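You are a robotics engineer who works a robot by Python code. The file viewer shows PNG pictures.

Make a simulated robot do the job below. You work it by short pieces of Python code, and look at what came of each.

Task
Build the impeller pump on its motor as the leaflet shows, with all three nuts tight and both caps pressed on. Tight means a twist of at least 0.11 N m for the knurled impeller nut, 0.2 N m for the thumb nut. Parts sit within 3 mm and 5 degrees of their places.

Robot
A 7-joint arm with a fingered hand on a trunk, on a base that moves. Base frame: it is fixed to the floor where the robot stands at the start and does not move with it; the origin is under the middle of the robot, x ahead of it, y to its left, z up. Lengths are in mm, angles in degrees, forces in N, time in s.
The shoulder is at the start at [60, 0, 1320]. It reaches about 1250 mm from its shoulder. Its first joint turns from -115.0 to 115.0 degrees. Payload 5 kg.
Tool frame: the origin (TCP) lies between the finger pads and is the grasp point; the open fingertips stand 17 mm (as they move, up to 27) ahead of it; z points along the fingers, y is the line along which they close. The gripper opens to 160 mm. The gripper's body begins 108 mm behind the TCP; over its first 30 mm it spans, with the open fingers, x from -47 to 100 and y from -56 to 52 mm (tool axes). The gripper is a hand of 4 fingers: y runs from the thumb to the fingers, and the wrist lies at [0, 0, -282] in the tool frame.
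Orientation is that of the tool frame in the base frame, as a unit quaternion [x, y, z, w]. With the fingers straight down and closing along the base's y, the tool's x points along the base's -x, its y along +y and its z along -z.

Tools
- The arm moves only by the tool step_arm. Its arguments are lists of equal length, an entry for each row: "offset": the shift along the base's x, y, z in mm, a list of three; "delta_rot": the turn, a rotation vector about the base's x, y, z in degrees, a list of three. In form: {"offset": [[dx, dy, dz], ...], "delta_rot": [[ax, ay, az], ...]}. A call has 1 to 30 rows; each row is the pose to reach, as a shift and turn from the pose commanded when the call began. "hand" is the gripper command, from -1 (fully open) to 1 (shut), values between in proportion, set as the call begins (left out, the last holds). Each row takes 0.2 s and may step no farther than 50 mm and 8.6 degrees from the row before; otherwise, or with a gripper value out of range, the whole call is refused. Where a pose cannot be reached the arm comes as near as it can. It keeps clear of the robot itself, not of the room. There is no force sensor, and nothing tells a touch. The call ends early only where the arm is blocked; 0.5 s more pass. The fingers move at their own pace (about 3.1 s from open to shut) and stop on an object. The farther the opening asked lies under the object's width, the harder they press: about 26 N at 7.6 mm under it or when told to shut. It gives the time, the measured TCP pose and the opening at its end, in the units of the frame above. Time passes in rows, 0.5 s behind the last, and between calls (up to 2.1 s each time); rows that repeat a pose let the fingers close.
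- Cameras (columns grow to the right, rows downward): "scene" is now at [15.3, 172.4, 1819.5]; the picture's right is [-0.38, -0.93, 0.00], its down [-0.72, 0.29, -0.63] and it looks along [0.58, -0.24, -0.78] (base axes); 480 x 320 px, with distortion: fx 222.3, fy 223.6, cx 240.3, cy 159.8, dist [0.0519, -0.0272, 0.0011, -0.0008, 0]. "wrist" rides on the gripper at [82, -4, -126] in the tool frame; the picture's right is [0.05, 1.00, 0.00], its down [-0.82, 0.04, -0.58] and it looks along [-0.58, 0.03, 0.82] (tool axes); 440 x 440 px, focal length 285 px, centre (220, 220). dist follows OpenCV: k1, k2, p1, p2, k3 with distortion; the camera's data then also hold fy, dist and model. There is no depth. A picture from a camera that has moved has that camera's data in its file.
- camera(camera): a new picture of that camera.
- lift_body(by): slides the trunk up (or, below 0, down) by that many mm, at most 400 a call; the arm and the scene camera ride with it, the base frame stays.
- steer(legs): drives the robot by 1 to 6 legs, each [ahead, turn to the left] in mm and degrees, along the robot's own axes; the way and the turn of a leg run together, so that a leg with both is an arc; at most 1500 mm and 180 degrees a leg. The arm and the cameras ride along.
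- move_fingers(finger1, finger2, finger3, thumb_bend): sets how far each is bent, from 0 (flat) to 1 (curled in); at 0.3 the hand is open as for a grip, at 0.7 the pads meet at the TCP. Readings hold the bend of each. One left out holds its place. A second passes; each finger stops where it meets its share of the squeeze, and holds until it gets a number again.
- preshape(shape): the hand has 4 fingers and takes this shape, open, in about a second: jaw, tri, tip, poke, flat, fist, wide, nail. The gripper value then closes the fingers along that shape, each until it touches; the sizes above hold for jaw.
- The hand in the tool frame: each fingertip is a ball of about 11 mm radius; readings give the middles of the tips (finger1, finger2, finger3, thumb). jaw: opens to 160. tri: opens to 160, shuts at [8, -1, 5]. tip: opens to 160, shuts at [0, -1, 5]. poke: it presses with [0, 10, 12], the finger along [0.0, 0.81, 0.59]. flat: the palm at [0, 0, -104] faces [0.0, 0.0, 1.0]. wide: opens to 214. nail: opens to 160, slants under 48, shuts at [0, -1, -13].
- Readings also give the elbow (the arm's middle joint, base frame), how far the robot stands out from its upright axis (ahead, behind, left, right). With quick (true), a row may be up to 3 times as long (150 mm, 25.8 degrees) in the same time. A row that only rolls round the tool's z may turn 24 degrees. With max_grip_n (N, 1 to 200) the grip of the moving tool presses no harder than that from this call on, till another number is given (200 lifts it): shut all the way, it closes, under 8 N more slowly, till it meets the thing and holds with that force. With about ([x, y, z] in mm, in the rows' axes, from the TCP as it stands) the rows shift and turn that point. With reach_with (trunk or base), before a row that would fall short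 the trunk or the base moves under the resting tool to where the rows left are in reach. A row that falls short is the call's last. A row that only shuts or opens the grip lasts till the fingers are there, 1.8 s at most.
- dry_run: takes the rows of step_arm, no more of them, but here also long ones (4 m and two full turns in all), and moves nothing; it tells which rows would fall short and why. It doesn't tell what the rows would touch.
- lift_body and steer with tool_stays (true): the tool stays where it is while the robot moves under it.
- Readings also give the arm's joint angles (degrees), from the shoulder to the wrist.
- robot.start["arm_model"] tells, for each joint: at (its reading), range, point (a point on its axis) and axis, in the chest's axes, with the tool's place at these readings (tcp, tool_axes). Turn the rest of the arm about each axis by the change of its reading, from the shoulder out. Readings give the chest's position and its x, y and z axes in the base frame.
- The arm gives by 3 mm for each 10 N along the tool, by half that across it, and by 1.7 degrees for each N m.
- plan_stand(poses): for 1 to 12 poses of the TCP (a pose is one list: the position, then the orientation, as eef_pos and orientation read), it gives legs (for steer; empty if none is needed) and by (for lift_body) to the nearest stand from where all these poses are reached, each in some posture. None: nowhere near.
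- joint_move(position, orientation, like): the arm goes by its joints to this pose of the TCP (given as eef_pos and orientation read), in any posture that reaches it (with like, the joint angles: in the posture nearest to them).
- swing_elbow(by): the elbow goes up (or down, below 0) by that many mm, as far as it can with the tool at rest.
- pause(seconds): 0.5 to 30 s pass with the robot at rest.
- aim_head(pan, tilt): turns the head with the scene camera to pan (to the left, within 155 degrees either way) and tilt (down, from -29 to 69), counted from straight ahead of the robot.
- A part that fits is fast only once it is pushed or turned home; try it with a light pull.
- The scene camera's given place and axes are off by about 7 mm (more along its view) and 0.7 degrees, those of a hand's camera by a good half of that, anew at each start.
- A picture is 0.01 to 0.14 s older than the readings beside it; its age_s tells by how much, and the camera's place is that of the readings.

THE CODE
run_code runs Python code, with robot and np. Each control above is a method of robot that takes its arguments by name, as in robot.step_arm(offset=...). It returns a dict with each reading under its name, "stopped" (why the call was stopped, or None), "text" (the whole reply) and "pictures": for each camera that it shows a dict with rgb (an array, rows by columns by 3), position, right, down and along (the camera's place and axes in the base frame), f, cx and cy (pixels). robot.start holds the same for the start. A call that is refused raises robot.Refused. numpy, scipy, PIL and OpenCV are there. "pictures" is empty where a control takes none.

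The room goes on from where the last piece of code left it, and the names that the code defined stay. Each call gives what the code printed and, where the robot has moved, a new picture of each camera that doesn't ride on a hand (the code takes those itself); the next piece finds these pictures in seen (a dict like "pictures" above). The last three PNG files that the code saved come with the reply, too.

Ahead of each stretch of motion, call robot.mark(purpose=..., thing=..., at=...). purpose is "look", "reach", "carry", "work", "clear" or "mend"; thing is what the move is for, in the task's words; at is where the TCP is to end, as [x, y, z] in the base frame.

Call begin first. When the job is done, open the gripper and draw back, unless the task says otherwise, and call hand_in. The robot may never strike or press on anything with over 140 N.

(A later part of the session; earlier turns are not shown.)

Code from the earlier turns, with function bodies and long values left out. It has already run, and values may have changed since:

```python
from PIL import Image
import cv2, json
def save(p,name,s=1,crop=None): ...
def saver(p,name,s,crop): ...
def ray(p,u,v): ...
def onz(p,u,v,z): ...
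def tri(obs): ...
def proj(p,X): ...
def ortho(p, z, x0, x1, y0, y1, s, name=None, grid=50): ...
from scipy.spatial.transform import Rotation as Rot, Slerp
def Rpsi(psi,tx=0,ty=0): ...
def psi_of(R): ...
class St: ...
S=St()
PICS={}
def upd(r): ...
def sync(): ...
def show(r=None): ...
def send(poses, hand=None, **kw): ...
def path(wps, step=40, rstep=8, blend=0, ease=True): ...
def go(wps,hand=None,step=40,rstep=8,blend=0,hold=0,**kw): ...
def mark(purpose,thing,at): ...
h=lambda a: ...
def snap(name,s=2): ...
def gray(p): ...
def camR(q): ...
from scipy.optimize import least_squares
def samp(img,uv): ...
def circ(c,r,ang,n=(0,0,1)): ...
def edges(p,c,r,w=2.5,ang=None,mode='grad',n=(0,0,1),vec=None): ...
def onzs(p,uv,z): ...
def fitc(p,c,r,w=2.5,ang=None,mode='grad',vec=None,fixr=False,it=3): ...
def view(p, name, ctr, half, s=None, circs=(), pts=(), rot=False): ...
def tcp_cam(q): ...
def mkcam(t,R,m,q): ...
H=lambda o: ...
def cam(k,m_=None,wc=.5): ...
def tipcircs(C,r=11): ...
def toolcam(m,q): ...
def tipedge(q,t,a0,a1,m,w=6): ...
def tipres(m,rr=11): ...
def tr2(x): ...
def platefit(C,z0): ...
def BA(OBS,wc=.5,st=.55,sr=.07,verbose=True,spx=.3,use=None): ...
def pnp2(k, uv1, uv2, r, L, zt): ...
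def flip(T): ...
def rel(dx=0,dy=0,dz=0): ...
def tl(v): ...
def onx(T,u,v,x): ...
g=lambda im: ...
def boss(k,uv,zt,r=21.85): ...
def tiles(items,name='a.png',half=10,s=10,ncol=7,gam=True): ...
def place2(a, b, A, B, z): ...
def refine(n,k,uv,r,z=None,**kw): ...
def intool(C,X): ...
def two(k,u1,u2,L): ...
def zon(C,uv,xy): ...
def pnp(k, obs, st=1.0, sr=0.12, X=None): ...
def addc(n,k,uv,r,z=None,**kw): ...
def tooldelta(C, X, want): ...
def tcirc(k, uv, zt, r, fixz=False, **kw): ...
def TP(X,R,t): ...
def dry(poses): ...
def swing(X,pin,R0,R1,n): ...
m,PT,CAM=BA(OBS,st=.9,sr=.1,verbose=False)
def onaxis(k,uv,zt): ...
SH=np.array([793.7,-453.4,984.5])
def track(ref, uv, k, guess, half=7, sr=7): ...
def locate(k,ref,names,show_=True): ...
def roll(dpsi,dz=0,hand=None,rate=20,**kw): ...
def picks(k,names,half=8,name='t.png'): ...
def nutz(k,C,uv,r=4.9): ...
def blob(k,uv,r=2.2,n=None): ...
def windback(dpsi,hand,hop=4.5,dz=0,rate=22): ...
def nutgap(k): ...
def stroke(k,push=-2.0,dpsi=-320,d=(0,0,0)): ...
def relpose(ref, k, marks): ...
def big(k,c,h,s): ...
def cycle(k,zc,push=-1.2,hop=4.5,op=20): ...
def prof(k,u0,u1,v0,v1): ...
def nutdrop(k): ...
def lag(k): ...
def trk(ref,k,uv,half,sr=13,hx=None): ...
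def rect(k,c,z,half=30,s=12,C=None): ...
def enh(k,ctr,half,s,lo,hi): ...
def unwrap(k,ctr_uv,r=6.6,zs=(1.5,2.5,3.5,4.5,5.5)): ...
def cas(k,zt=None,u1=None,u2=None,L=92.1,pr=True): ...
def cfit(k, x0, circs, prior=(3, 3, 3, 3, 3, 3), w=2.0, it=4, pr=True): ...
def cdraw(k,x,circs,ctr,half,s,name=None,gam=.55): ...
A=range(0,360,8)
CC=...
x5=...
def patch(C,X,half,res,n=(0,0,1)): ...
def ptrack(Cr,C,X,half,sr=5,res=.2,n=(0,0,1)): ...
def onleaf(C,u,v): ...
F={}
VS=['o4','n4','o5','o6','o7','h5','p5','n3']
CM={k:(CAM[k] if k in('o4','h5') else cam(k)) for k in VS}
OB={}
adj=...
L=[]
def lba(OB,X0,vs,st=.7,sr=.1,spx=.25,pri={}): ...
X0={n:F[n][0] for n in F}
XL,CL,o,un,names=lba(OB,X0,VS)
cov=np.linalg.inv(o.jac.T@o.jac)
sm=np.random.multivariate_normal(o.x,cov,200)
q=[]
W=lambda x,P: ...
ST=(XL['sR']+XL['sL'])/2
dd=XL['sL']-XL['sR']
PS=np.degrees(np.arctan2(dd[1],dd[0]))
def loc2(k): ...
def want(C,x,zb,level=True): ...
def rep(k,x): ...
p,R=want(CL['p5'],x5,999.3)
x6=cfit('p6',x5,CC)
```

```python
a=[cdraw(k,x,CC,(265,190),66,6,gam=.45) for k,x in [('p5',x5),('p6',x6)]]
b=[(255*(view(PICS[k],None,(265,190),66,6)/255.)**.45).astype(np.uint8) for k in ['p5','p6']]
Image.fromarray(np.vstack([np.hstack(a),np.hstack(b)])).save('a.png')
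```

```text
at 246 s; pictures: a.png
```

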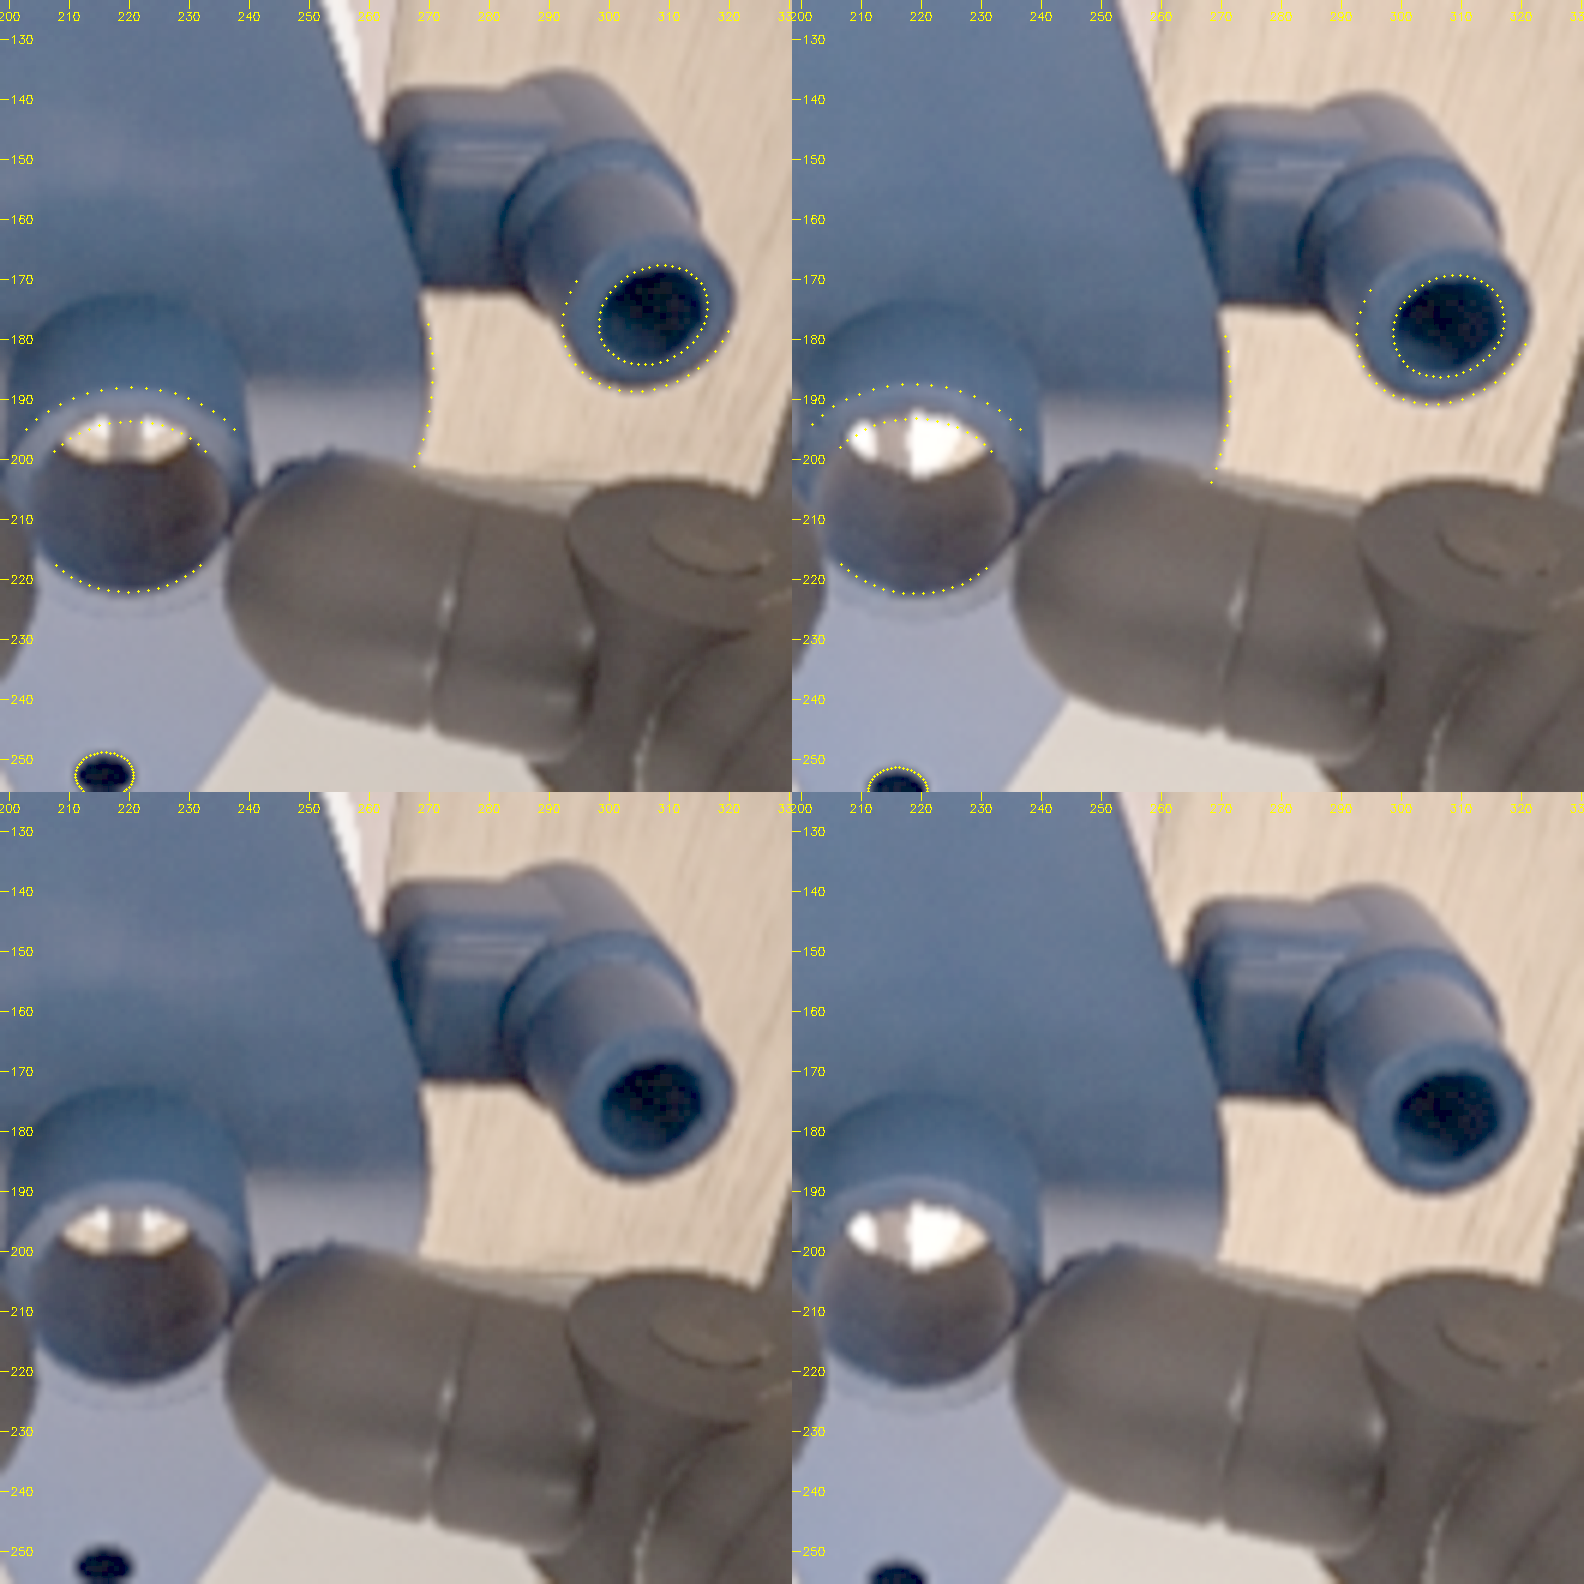

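```python
snap('p7',0); x7=cfit('p7',x6,CC); loc2('p7'); rep('p7',x7)
ims=[]
for k in ['p5','p6','p7']:
    C=CAM[k]; yv=Rpsi(PS).apply([0,1,0])
    pts=[proj(C,[np.array([*XL['sL'][:2],z])+s*yv for z in np.arange(950,996,5.)]) for s in (-3,3)]
    im=view(PICS[k],None,(220,203),24,10,pts=pts); a=(255*(im/255.)**.7).astype(np.uint8)
    pts=[proj(C,[np.array([*XL['sR'][:2],z])+s*yv for z in np.arange(950,996,5.)]) for s in (-3,3)]
    im=view(PICS[k],None,(224,92),24,10,pts=pts); b=(255*(im/255.)**.6).astype(np.uint8)
    im=view(PICS[k],None,(185,205),24,10); c=(255*(im/255.)**.45).astype(np.uint8)
    ims.append(np.vstack([a,b,c]))
Image.fromarray(np.hstack(ims)).save('a.png')
```

```text
p7 pose [-0.85 -0.57 17.15 -1.53 -4.6  -0.12] sd [0.02 0.01 0.04 0.07 0.04 0.02] dr [ 0.08 -0.    0.28  0.02 -0.07  0.09 -0.05 -0.07 -0.  ] res 0.13
pnp p7 tcp [ 792.29 -453.46 1050.01] d [ 0.08  0.36 -0.35 -0.04 -0.03  0.05] res [[-0.1, 0.1], [0.1, 0.0], [-0.0, -0.1], [-0.1, -0.1], [0.2, -0.1], [-0.1, -0.1], [-0.0, 0.1], [0.1, -0.0], [-0.0, 0.2], [-0.0, -0.0], [0.0, -0.2], [0.0, 0.2], [-0.0, 0.0]]
near hole - stud [-1.46  1.89 -1.31] far [-1.54  1.75 -4.47] tilt [-2.64 -1.97  0.04] bottom z [ 997.1 1000.3]
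at 246 s; pictures: a.png
```

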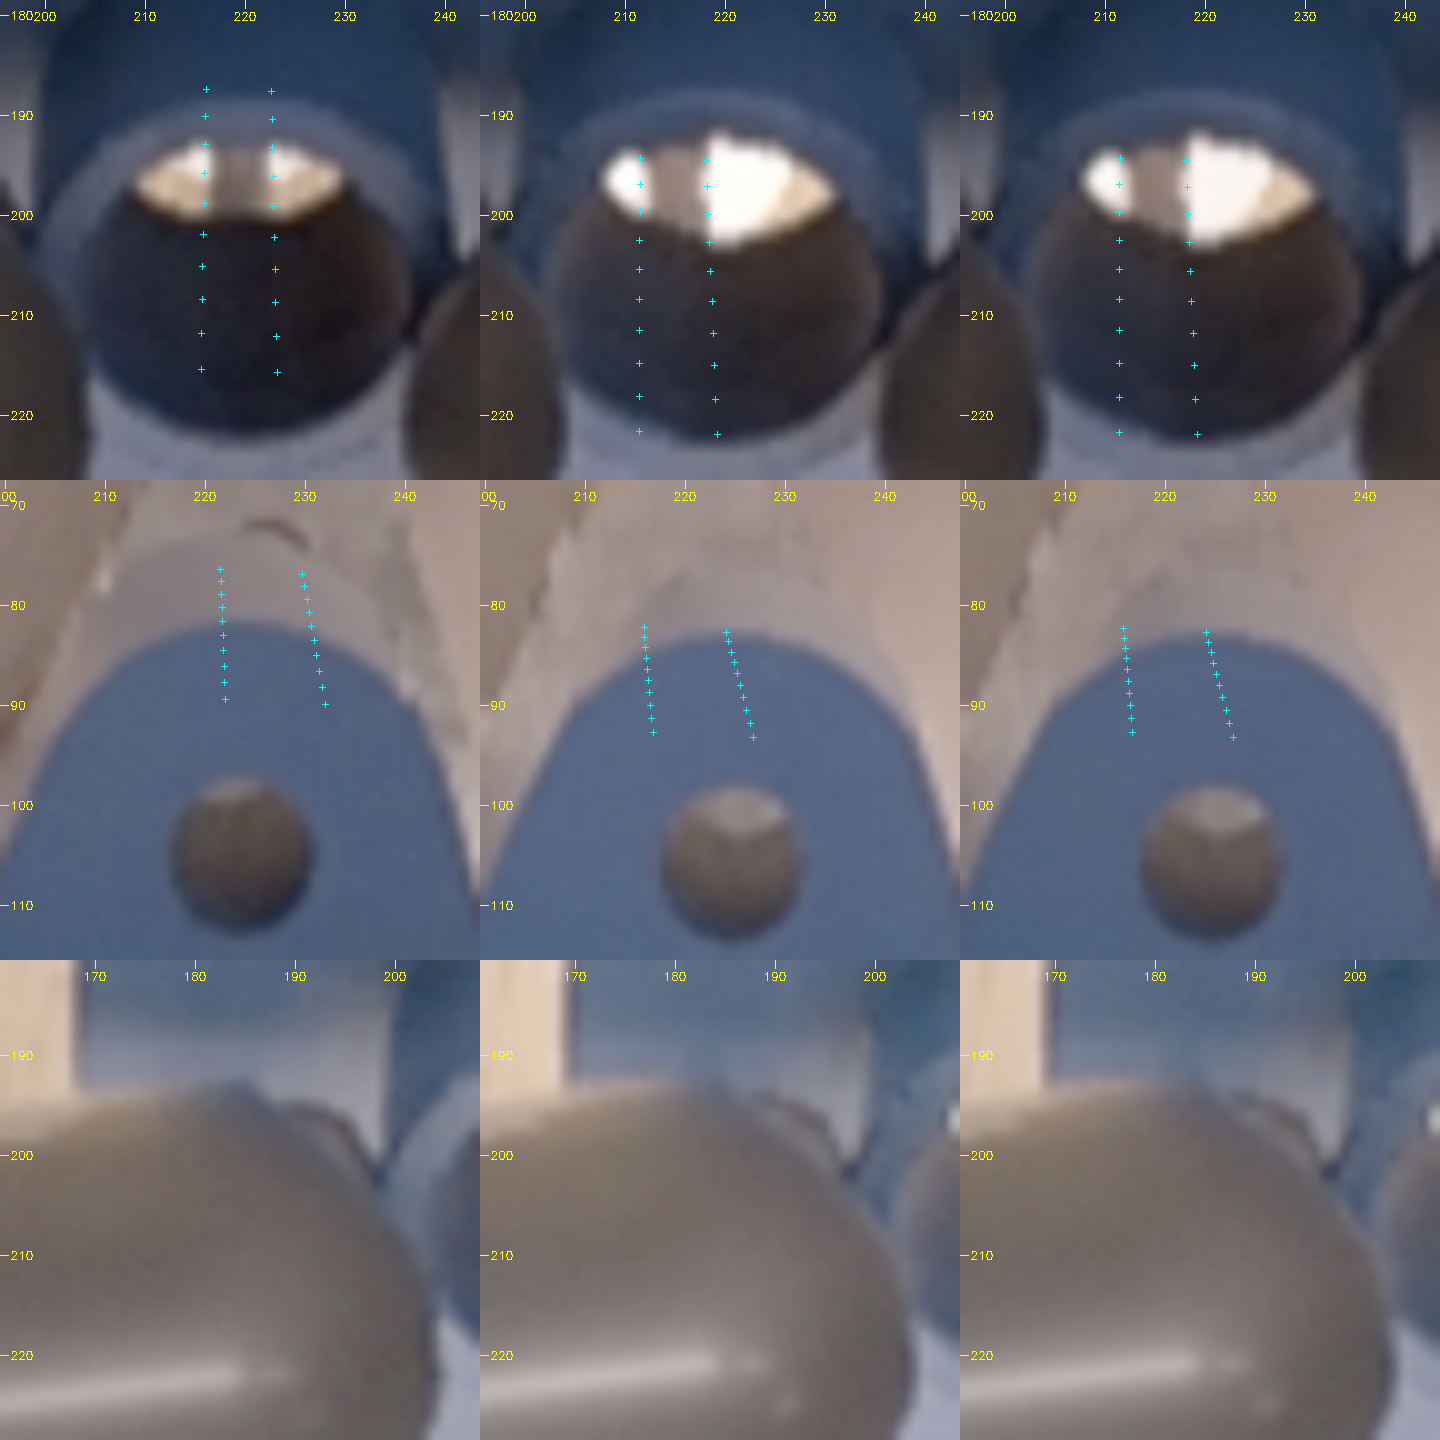

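```python
def adj(k,x,zb,rx=True,dxy=(0,0)):
    C=CAM[k]; Rs=Rpsi(PS); t=(Rs.inv()*C['R']*Rot.from_rotvec(np.radians(x[3:6]))).as_rotvec()
    dR=Rot.from_rotvec(Rs.apply([-t[0] if rx else 0,0,-t[2]])); Rt=dR*C['R']
    pt=np.array([ST[0],ST[1],zb])+Rs.apply([dxy[0],dxy[1],0])-Rt.apply(W(x,[0,0,34.2]))
    return S.cp+pt-C['tcp'],dR*S.cR
p,R=adj('p7',x7,999.3); print(p-S.cp)
go([(p,R)],step=2,rstep=.9)
snap('p8',0); x8=cfit('p8',x7,CC); loc2('p8'); rep('p8',x8)
cdraw('p8',x8,CC,(245,150),120,4,'a.png');
```

```text
[-0.11 -1.59  0.62]
t 246.8 pos [792.2, -454.8, 1052.4] psi 105.8 z-axis [ 0.03 -0.04 -1.  ] err [ 2.2 -1.4  1.1] open 12.0 nail stop None
   tips [[30.5, 94.3, 3.7], [0.0, 17.8, -11.5], [-29.5, 103.4, 2.3], [-0.2, -20.6, -13.1]] bend [0.27, 0.72, 0.18, 0.57] j [73.4, 69.4, 66.8, 86.9, 110.6, -67.8, -9.9]
p8 pose [-1.21 -0.4  17.2  -2.68 -5.44 -0.05] sd [0.03 0.01 0.04 0.07 0.04 0.02] dr [ 0.08 -0.01  0.33  0.01 -0.11  0.08  0.   -0.04  0.01] res 0.14
pnp p8 tcp [ 791.33 -455.2  1051.3 ] d [-0.71  0.04 -0.43 -0.11  0.04  0.07] res [[-0.1, 0.1], [0.1, -0.0], [-0.3, -0.0], [0.1, -0.0], [-0.0, -0.1], [0.1, -0.2], [-0.0, -0.1], [0.3, -0.2], [-0.0, 0.3], [0.0, 0.2], [0.0, -0.2], [-0.1, -0.0], [0.2, 0.1]]
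near hole - stud [-0.83  2.19 -1.97] far [-0.86  1.92 -6.28] tilt [-1.52 -2.69  0.13] bottom z [ 997.8 1002.1]
at 247 s; pictures: scene, a.png
```

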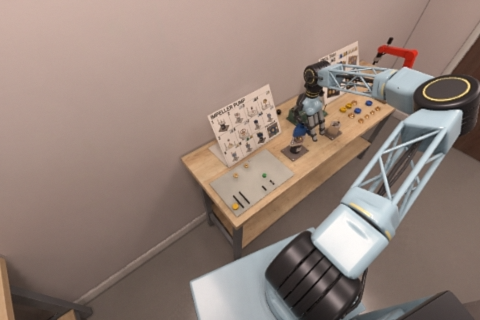

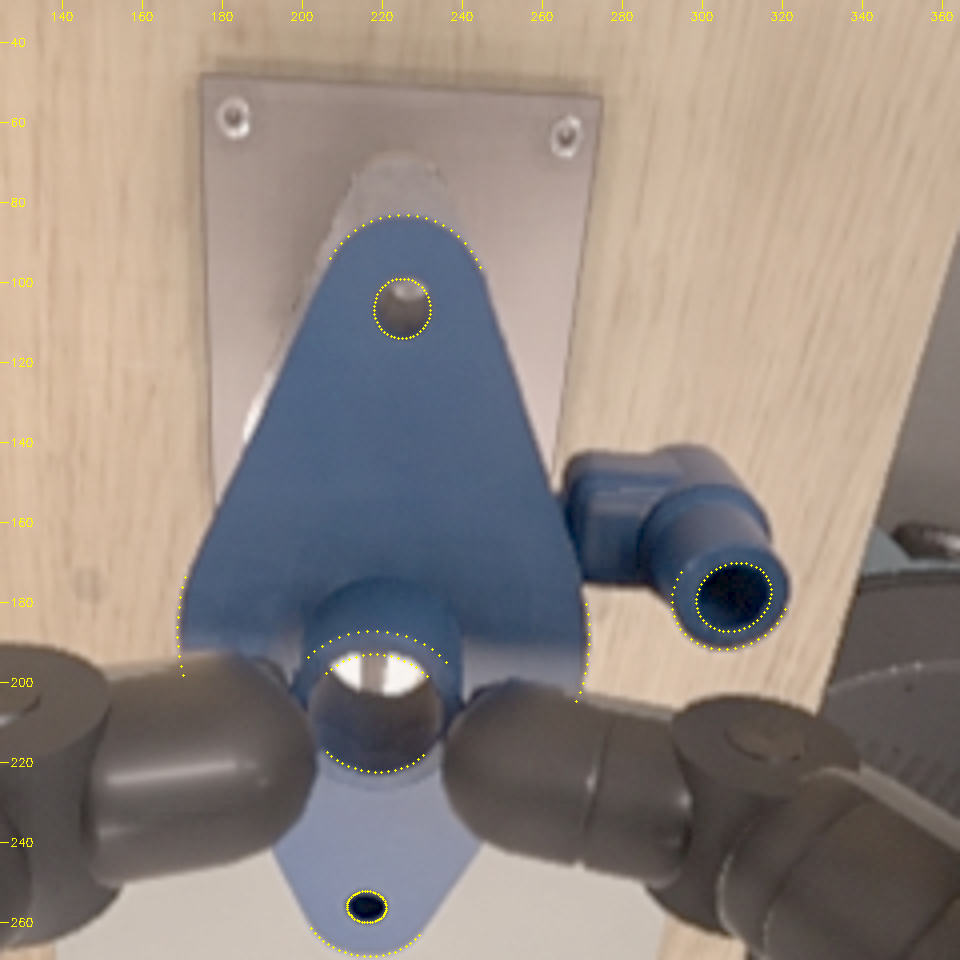

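```python
p,R=adj('p8',x8,999.3,rx=False); print(p-S.cp)
go([(p,S.cR)],step=1.2)
snap('p9',0); x9=cfit('p9',x8,CC); loc2('p9'); rep('p9',x9)
CB=CC+[((46.05,0,34.2),3.4,A),((46.05,0,34.2),10.5,range(-60,61,6))]
cdraw('p9',x9,CB,(225,100),30,14,'a.png');
```

```text
[ 2.21 -0.24 -0.62]
t 247.6 pos [793.1, -455.1, 1051.3] psi 105.9 z-axis [ 0.03 -0.04 -1.  ] err [ 0.9 -1.4  0.6] open 12.0 nail stop None
   tips [[30.5, 94.3, 3.7], [0.0, 17.8, -11.5], [-29.5, 103.4, 2.3], [-0.2, -20.6, -13.1]] bend [0.27, 0.72, 0.18, 0.57] j [73.2, 69.6, 66.8, 86.6, 110.7, -67.9, -10.0]
p9 pose [-1.12 -0.43 17.3  -2.56 -5.04 -0.08] sd [0.03 0.01 0.05 0.07 0.04 0.02] dr [ 0.06  0.    0.31  0.02 -0.13  0.11  0.01  0.01  0.02] res 0.14
pnp p9 tcp [ 793.67 -455.   1050.88] d [ 0.1  -0.21  0.03 -0.03  0.    0.04] res [[-0.1, 0.0], [0.1, -0.0], [-0.1, 0.0], [-0.0, -0.1], [-0.0, 0.0], [-0.0, -0.1], [-0.0, 0.1], [0.4, -0.2], [-0.0, 0.2], [-0.1, 0.0], [0.0, -0.1], [0.0, 0.0], [-0.0, 0.0]]
near hole - stud [-0.11 -0.38 -1.7 ] far [-0.16 -0.59 -5.51] tilt [-1.27 -2.37  0.1 ] bottom z [ 997.5 1001.3]
at 248 s; pictures: scene, a.png
```

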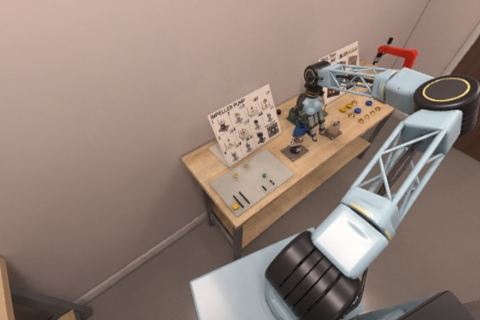

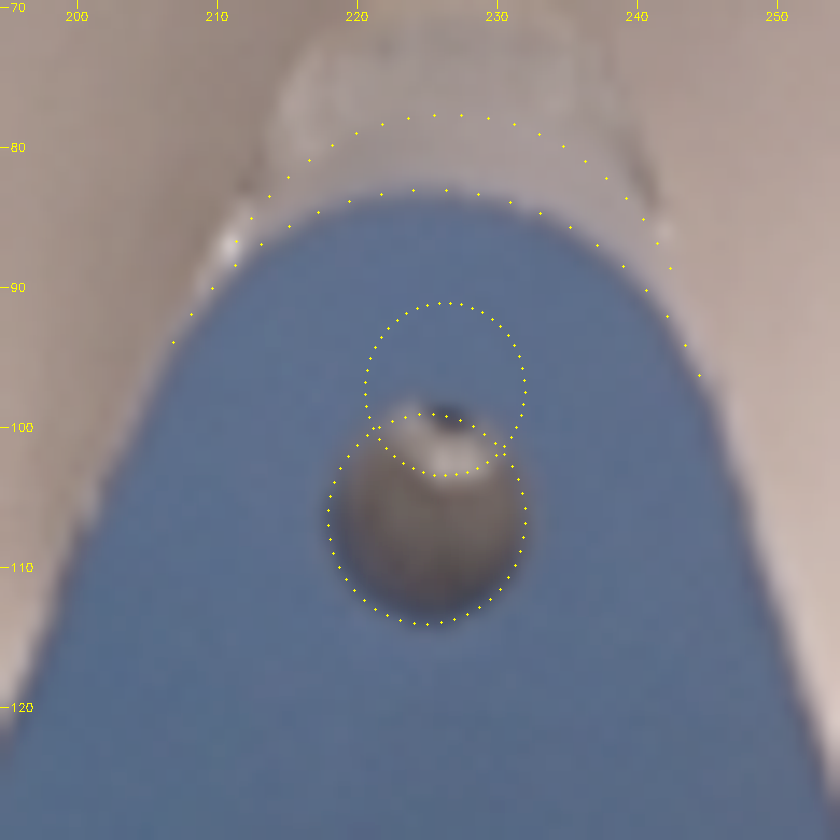

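```python
go([(rel(dz=-11),S.cR)],step=2.2)
snap('q0',0); xq=cfit('q0',x9,CC); loc2('q0'); rep('q0',xq)
cdraw('q0',xq,CC,(245,150),120,4,'a.png');
```

```text
t 249.1 pos [794.5, -456.0, 1046.1] psi 105.7 z-axis [ 0.04 -0.04 -1.  ] err [ 2.3 -2.3  6.4] open 14.0 nail stop None
   tips [[30.5, 94.3, 3.7], [0.0, 17.8, -11.5], [-29.5, 103.4, 2.3], [-0.2, -20.6, -13.1]] bend [0.27, 0.72, 0.18, 0.57] j [73.0, 69.9, 66.4, 86.5, 110.3, -67.4, -9.8]
q0 pose [-0.44 -0.66 16.52 -1.37 -3.14 -0.22] sd [0.02 0.01 0.04 0.07 0.03 0.01] dr [ 0.03 -0.01  0.35 -0.02 -0.09  0.08 -0.04 -0.07  0.  ] res 0.12
pnp q0 tcp [ 794.05 -455.39 1045.17] d [-0.38  0.44 -0.34 -0.06 -0.02  0.06] res [[0.1, 0.2], [0.0, -0.0], [-0.1, -0.1], [0.0, -0.0], [0.1, -0.0], [-0.1, -0.1], [0.1, -0.0], [-0.0, 0.0], [-0.1, -0.1], [0.1, -0.2], [-0.1, 0.2], [0.0, 0.1]]
near hole - stud [ 2.32 -1.75  1.59] far [ 2.19 -1.62  1.08] tilt [-0.04 -0.32 -0.08] bottom z [994.2 994.7]
at 249 s; pictures: scene, a.png
```

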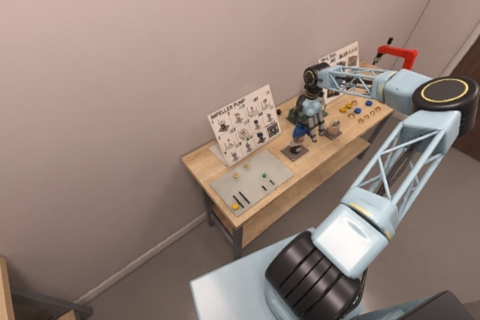

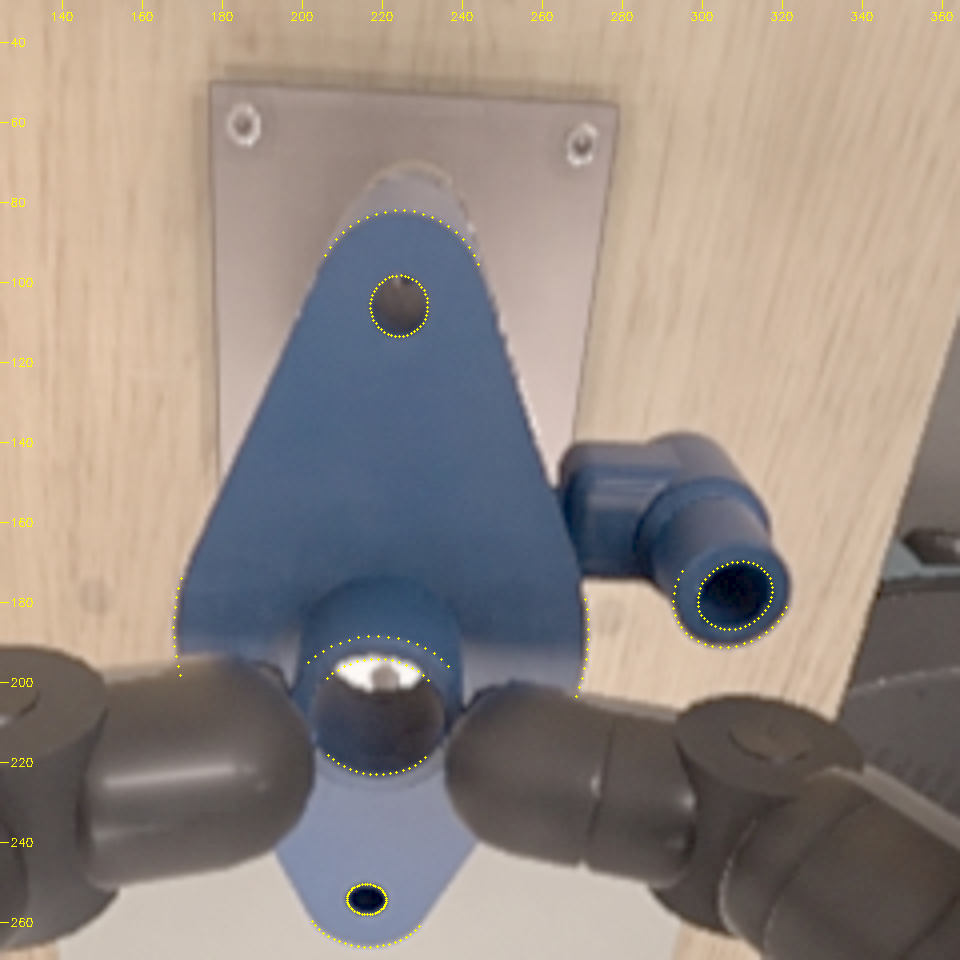

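```python
mark('mend','blue casing',[SH[0],SH[1],1040])
Rs=Rpsi(PS)
p1=rel(dz=4.6); p2=p1+Rs.apply([-2.0,1.6,0])
go([(p1,S.cR),(p2,S.cR)],step=1.5)
snap('q1',0); xq=cfit('q1',xq,CC); loc2('q1'); rep('q1',xq)
cdraw('q1',xq,CC,(245,150),120,4,'a.png');
```

```text
t 250.8 pos [791.2, -454.0, 1043.6] psi 105.9 z-axis [ 0.03 -0.04 -1.  ] err [ 1.1 -1.8 -0.7] open 13.1 nail stop None
   tips [[30.5, 94.3, 3.7], [0.1, 17.7, -10.6], [-29.5, 103.4, 2.3], [-0.2, -20.6, -13.1]] bend [0.27, 0.72, 0.18, 0.57] j [73.3, 69.8, 66.4, 87.1, 110.4, -67.3, -9.6]
q1 pose [-0.68 -1.06 16.87  0.58 -3.99 -0.16] sd [0.02 0.01 0.04 0.07 0.04 0.02] dr [ 0.05 -0.01  0.35 -0.06 -0.11  0.07 -0.07 -0.08  0.03] res 0.13
pnp q1 tcp [ 791.28 -453.7  1043.6 ] d [ 0.32  0.58 -0.33 -0.06 -0.03 -0.02] res [[-0.0, 0.1], [0.2, 0.1], [-0.2, -0.0], [-0.1, 0.2], [0.1, -0.1], [0.1, -0.3], [-0.1, 0.0], [0.0, 0.2], [-0.0, -0.0], [0.1, -0.2], [-0.1, -0.1], [-0.1, -0.0]]
near hole - stud [-0.96 -1.03  4.3 ] far [-1.06 -0.93  2.16] tilt [ 1.8  -1.34 -0.04] bottom z [991.5 993.6]
at 251 s; pictures: scene, a.png
```

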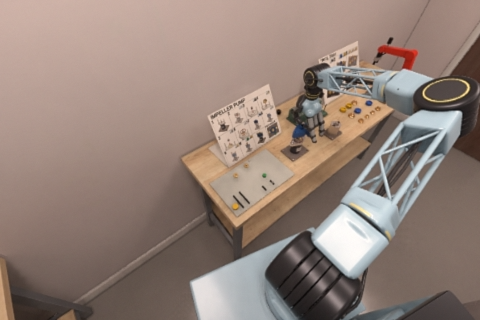

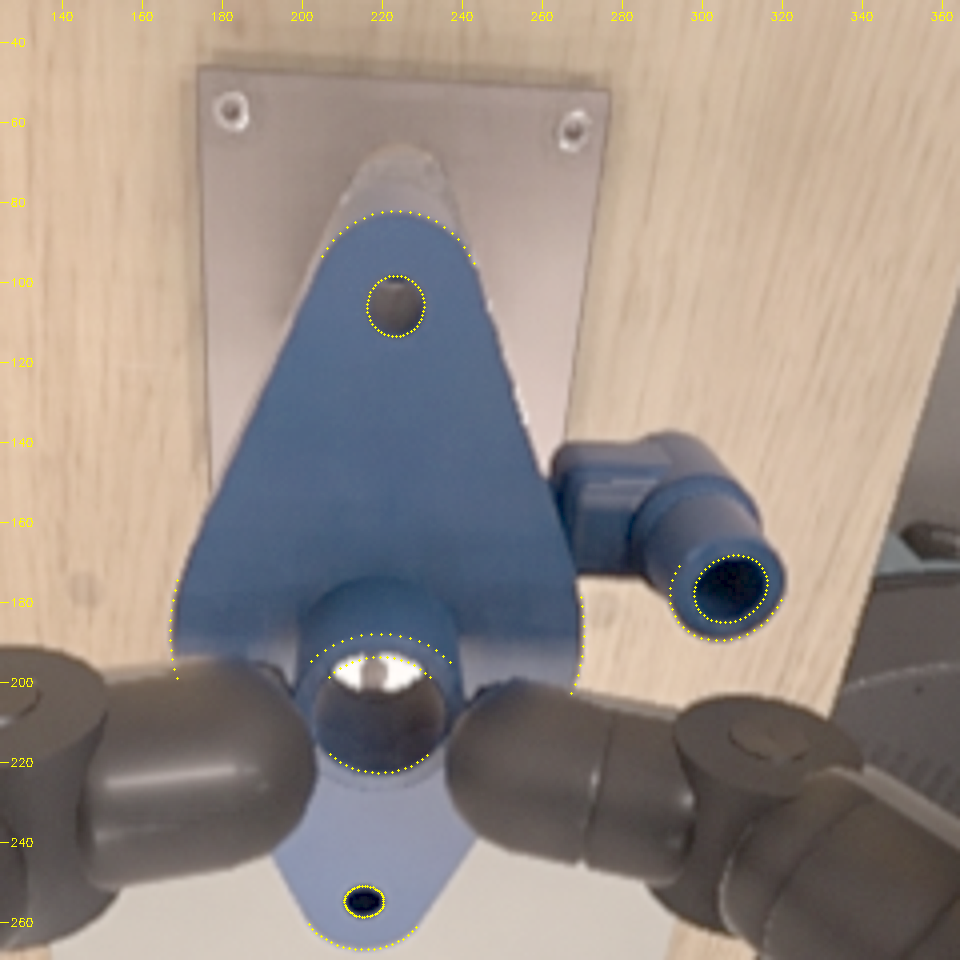

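```python
mark('carry','blue casing',[SH[0],SH[1],998])
p1=rel(dz=-3)+Rs.apply([-0.6,-1.1,0]); p2=p1+[0,0,-8]
go([(p1,S.cR),(p2,S.cR)],step=2.2)
snap('q2',0); xq=cfit('q2',xq,CC); loc2('q2'); rep('q2',xq)
cdraw('q2',xq,CC,(245,150),120,4,'a.png');
```

```text
t 252.4 pos [793.0, -452.9, 1033.5] psi 105.8 z-axis [ 0.03 -0.04 -1.  ] err [ 2.  -1.6  0.2] open 12.9 nail stop None
   tips [[30.5, 94.3, 3.7], [0.1, 17.7, -10.6], [-29.5, 103.4, 2.3], [-0.2, -20.6, -13.1]] bend [0.27, 0.72, 0.18, 0.57] j [72.9, 70.4, 65.8, 87.2, 109.8, -66.7, -9.2]
q2 pose [-0.45 -0.82 17.18 -0.19 -2.81 -0.16] sd [0.02 0.01 0.04 0.06 0.03 0.02] dr [ 0.04 -0.    0.33 -0.02 -0.13  0.06  0.03  0.03  0.03] res 0.13
pnp q2 tcp [ 792.16 -452.54 1033.85] d [ 0.25 -0.05  0.25 -0.04 -0.05  0.06] res [[0.1, 0.1], [0.2, 0.1], [-0.1, -0.2], [-0.2, -0.1], [0.1, 0.0], [0.1, -0.1], [-0.0, 0.1], [-0.3, -0.2], [0.1, 0.1], [0.0, -0.1], [0.2, -0.1], [-0.1, 0.0], [-0.1, 0.2]]
near hole - stud [-0.83 -1.35 13.4 ] far [-0.96 -1.37 13.21] tilt [ 0.94 -0.12  0.01] bottom z [982.4 982.6]
at 252 s; pictures: scene, a.png
```

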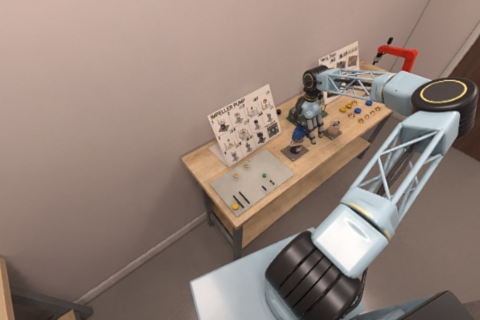

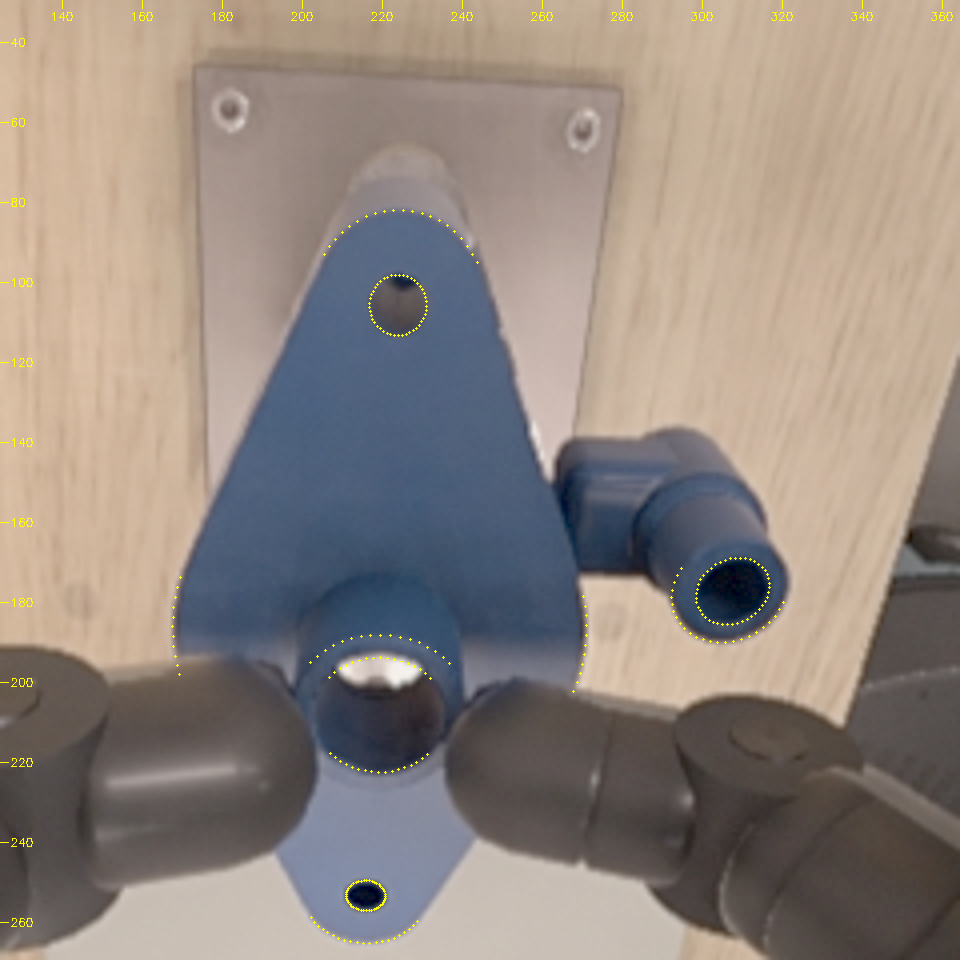

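```python
go([(rel(dz=-24)+Rs.apply([0,-0.3,0]),S.cR)],step=4)
snap('q3',0); xq=cfit('q3',xq,CC); loc2('q3'); rep('q3',xq)
cdraw('q3',xq,CC,(245,150),120,4,'a.png');
```

```text
t 254.2 pos [792.5, -452.9, 1010.5] psi 105.9 z-axis [ 0.03 -0.04 -1.  ] err [ 1.2 -1.7  1.2] open 12.9 nail stop None
   tips [[30.5, 94.3, 3.7], [0.1, 17.7, -10.6], [-29.5, 103.4, 2.3], [-0.2, -20.6, -13.1]] bend [0.27, 0.72, 0.18, 0.57] j [72.5, 71.7, 64.5, 87.0, 108.7, -65.3, -8.8]
q3 pose [-0.42 -0.71 17.18 -0.2  -2.85 -0.05] sd [0.03 0.01 0.05 0.08 0.05 0.02] dr [-0.01  0.05  0.2   0.01 -0.1   0.07 -0.01 -0.01  0.03] res 0.20
pnp q3 tcp [ 792.24 -452.69 1010.29] d [-1.17 -0.09 -0.16 -0.04  0.05 -0.  ] res [[0.1, 0.0], [0.1, 0.0], [0.1, 0.0], [-0.1, -0.1], [0.0, -0.1], [0.0, -0.2], [0.1, -0.1], [0.1, -0.2], [-0.0, 0.3], [0.0, 0.0], [-0.0, 0.1], [-0.1, 0.0], [-0.1, 0.1]]
near hole - stud [-0.71 -1.27 37.04] far [-0.84 -1.45 36.7 ] tilt [ 1.02 -0.21  0.11] bottom z [958.8 959.1]
at 254 s; pictures: scene, a.png
```

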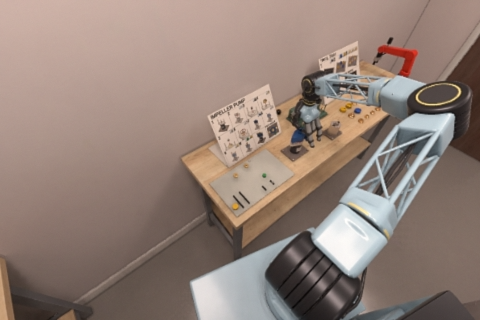

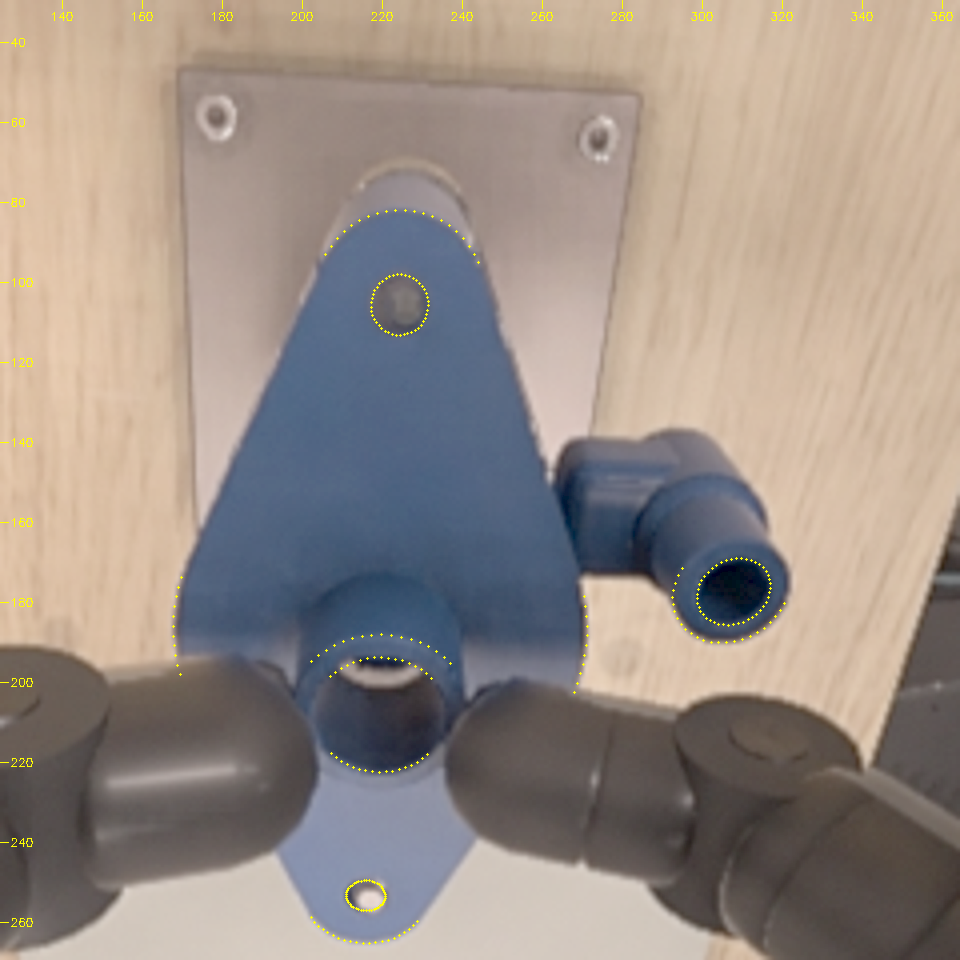

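```python
go([(rel(dz=-13.5),S.cR)],step=2.3)
snap('q4',0); xq=cfit('q4',xq,CC[2:]); loc2('q4'); rep('q4',xq)
cdraw('q4',xq,CC,(245,150),120,4,'a.png');
```

```text
t 255.7 pos [792.0, -452.4, 999.5] psi 105.8 z-axis [ 0.03 -0.04 -1.  ] err [ 0.7 -1.2  3.7] open 13.0 nail stop None
   tips [[30.5, 94.3, 3.7], [-0.2, 17.5, -12.4], [-29.5, 103.4, 2.3], [-0.6, -21.1, -14.6]] bend [0.27, 0.72, 0.18, 0.57] j [72.2, 72.4, 63.9, 86.8, 108.1, -64.6, -8.7]
q4 pose [-0.54 -0.56 17.16 -0.79 -3.07 -0.2 ] sd [0.04 0.02 0.06 0.08 0.06 0.03] dr [ 0.3  -0.01 -0.12  0.12 -0.05 -0.   -0.  ] res 0.16
pnp q4 tcp [ 792.44 -453.1   998.97] d [ 0.3  -0.41 -0.53 -0.07  0.    0.08] res [[0.1, 0.2], [0.1, 0.1], [-0.1, -0.1], [-0.1, -0.0], [0.0, -0.2], [0.1, -0.2], [0.0, -0.1], [0.2, -0.2], [0.1, 0.2], [-0.0, -0.0], [0.0, 0.2], [-0.2, -0.0], [-0.0, 0.0]]
near hole - stud [-0.38 -0.95 48.41] far [-0.51 -0.9  47.95] tilt [ 0.41 -0.28 -0.03] bottom z [947.4 947.9]
at 256 s; pictures: scene, a.png
```

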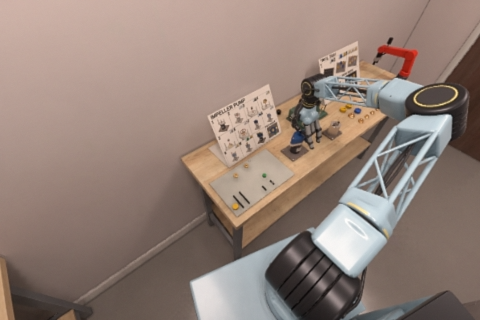

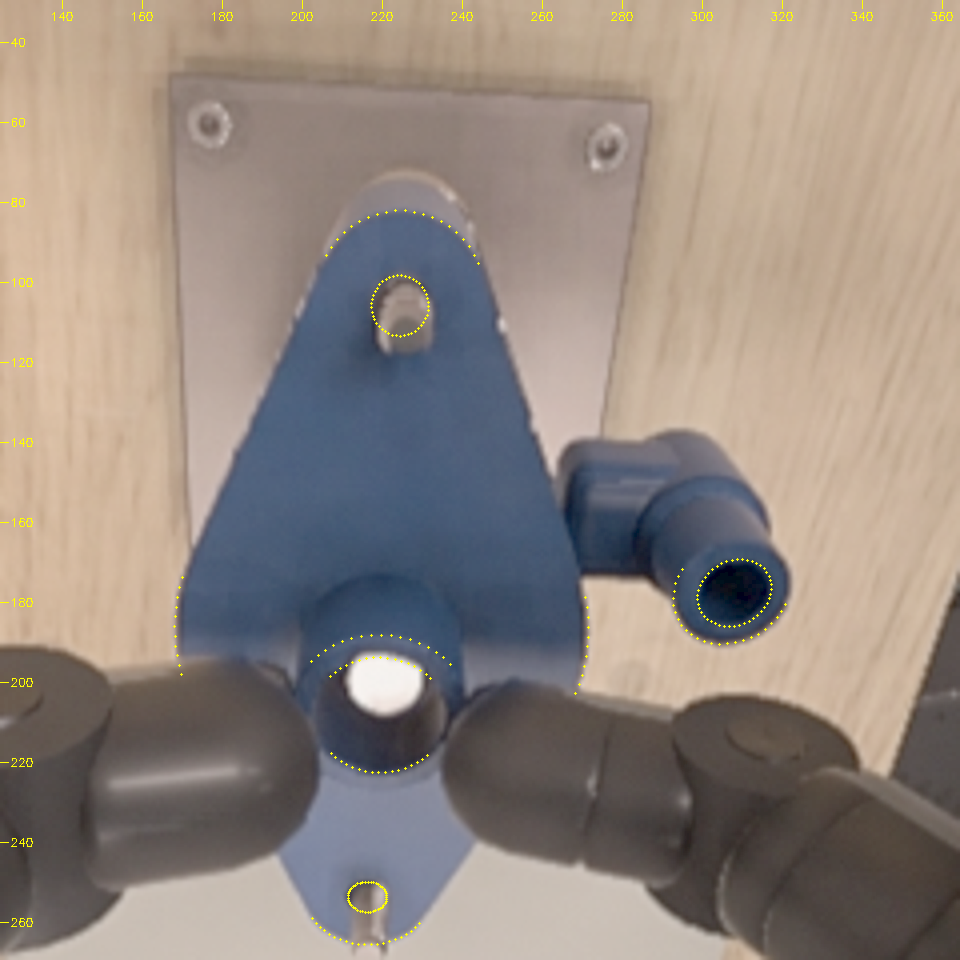

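```python
WA=np.array([645.3,-230.9,863.])
ims=[];ks=[]
for k in PICS:
    try: C=CAM[k] if k in CAM else cam(k)
    except: continue
    d=(WA-C['position'])@C['along']; u=proj(C,WA)[0]
    if d>50 and u.min()>15 and u.max()<425: ks.append((round(d),k,np.round(u),round(psi_of(C['R'])),np.round(C['tcp'])))
for r in sorted(ks,key=lambda r:r[0])[:40]: print(r)
```

```text
(115, 'f3', array([ 82., 111.]), -74, array([ 715., -260.,  858.]))
(119, 'f2', array([ 84., 119.]), -74, array([ 715., -256.,  859.]))
(126, 'f4', array([ 94., 103.]), -74, array([ 715., -260.,  871.]))
(141, 'g3', array([ 26., 143.]), -165, array([ 647., -332.,  874.]))
(142, 'g4', array([ 30., 148.]), -165, array([ 649., -330.,  874.]))
(144, 'g1', array([ 28., 122.]), -164, array([ 653., -332.,  896.]))
(145, 'f1', array([113.,  89.]), -74, array([ 714., -261.,  895.]))
(147, 'g5', array([ 34., 140.]), -165, array([ 649., -332.,  882.]))
(165, 'k3', array([415., 185.]), 106, array([ 752., -194.,  884.]))
(174, 'k0', array([406., 176.]), 105, array([ 752., -194.,  895.]))
(190, 'o1', array([387., 313.]), 106, array([ 776., -271.,  856.]))
(191, 'i2', array([225., 318.]), 105, array([ 674., -310.,  855.]))
(192, 'i3', array([224., 318.]), 105, array([ 674., -311.,  856.]))
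(192, 'o2', array([383., 310.]), 106, array([ 774., -272.,  857.]))
(202, 'o0', array([374., 294.]), 106, array([ 775., -272.,  872.]))
(207, 'i4', array([226., 296.]), 106, array([ 676., -310.,  875.]))
(209, 'o3', array([374., 287.]), 106, array([ 778., -271.,  879.]))
(212, 'p1', array([344., 230.]), -172, array([ 676., -131.,  906.]))
(212, 'p2', array([345., 229.]), -172, array([ 676., -131.,  906.]))
(221, 'i5', array([225., 286.]), 105, array([ 677., -314.,  888.]))
(221, 'p3', array([340., 218.]), -172, array([ 675., -131.,  919.]))
(221, 'p4', array([340., 218.]), -172, array([ 675., -131.,  919.]))
(224, 'p0', array([337., 215.]), -172, array([ 674., -132.,  923.]))
(225, 'i1', array([223., 276.]), 105, array([ 674., -312.,  896.]))
(239, 'h2', array([191., 371.]), 105, array([ 673., -392.,  859.]))
(241, 'h1', array([188., 368.]), 105, array([ 670., -392.,  862.]))
(251, 'h3', array([192., 352.]), 106, array([ 672., -391.,  875.]))
(251, 'h4', array([192., 352.]), 106, array([ 672., -391.,  875.]))
(257, 'h0', array([191., 342.]), 106, array([ 670., -390.,  884.]))
(367, 'o6', array([274., 338.]), 106, array([ 793., -452.,  949.]))
(373, 'o5', array([272., 334.]), 106, array([ 793., -453.,  955.]))
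(374, 'h8', array([273., 334.]), 105, array([ 792., -454.,  956.]))
(375, 'h7', array([272., 333.]), 105, array([ 792., -454.,  958.]))
(379, 'j0', array([273., 329.]), 105, array([ 793., -454.,  962.]))
(385, 'h6', array([272., 325.]), 105, array([ 794., -454.,  970.]))
(391, 'i9', array([271., 319.]), 105, array([ 793., -453.,  978.]))
(391, 'o4', array([270., 320.]), 106, array([ 794., -454.,  976.]))
(392, 'n0', array([155., 313.]), 140, array([ 793., -454.,  983.]))
(393, 'n1', array([155., 313.]), 140, array([ 793., -455.,  984.]))
(394, 'o7', array([272., 272.]), 106, array([ 779., -404., 1018.]))
at 256 s; pictures: none, as the robot has not moved
```

```python
ims=[]
for k in ['f3','f1','g3','i2','i4','i1','p3','k0']:
    C=cam(k); u=proj(C,WA)[0]; d=(WA-C['position'])@C['along']; hf=int(22*285/d); s=max(1,int(round(200/hf)))
    im=view(PICS[k],None,u,hf,s); im=cv2.resize((255*(im/255.)**.7).astype(np.uint8),(400,400)); cv2.putText(im,k,(340,390),0,.7,(0,0,255),2); ims.append(im)
Image.fromarray(np.vstack([np.hstack(ims[:4]),np.hstack(ims[4:])])).save('a.png')
```

```text
at 256 s; pictures: a.png
```

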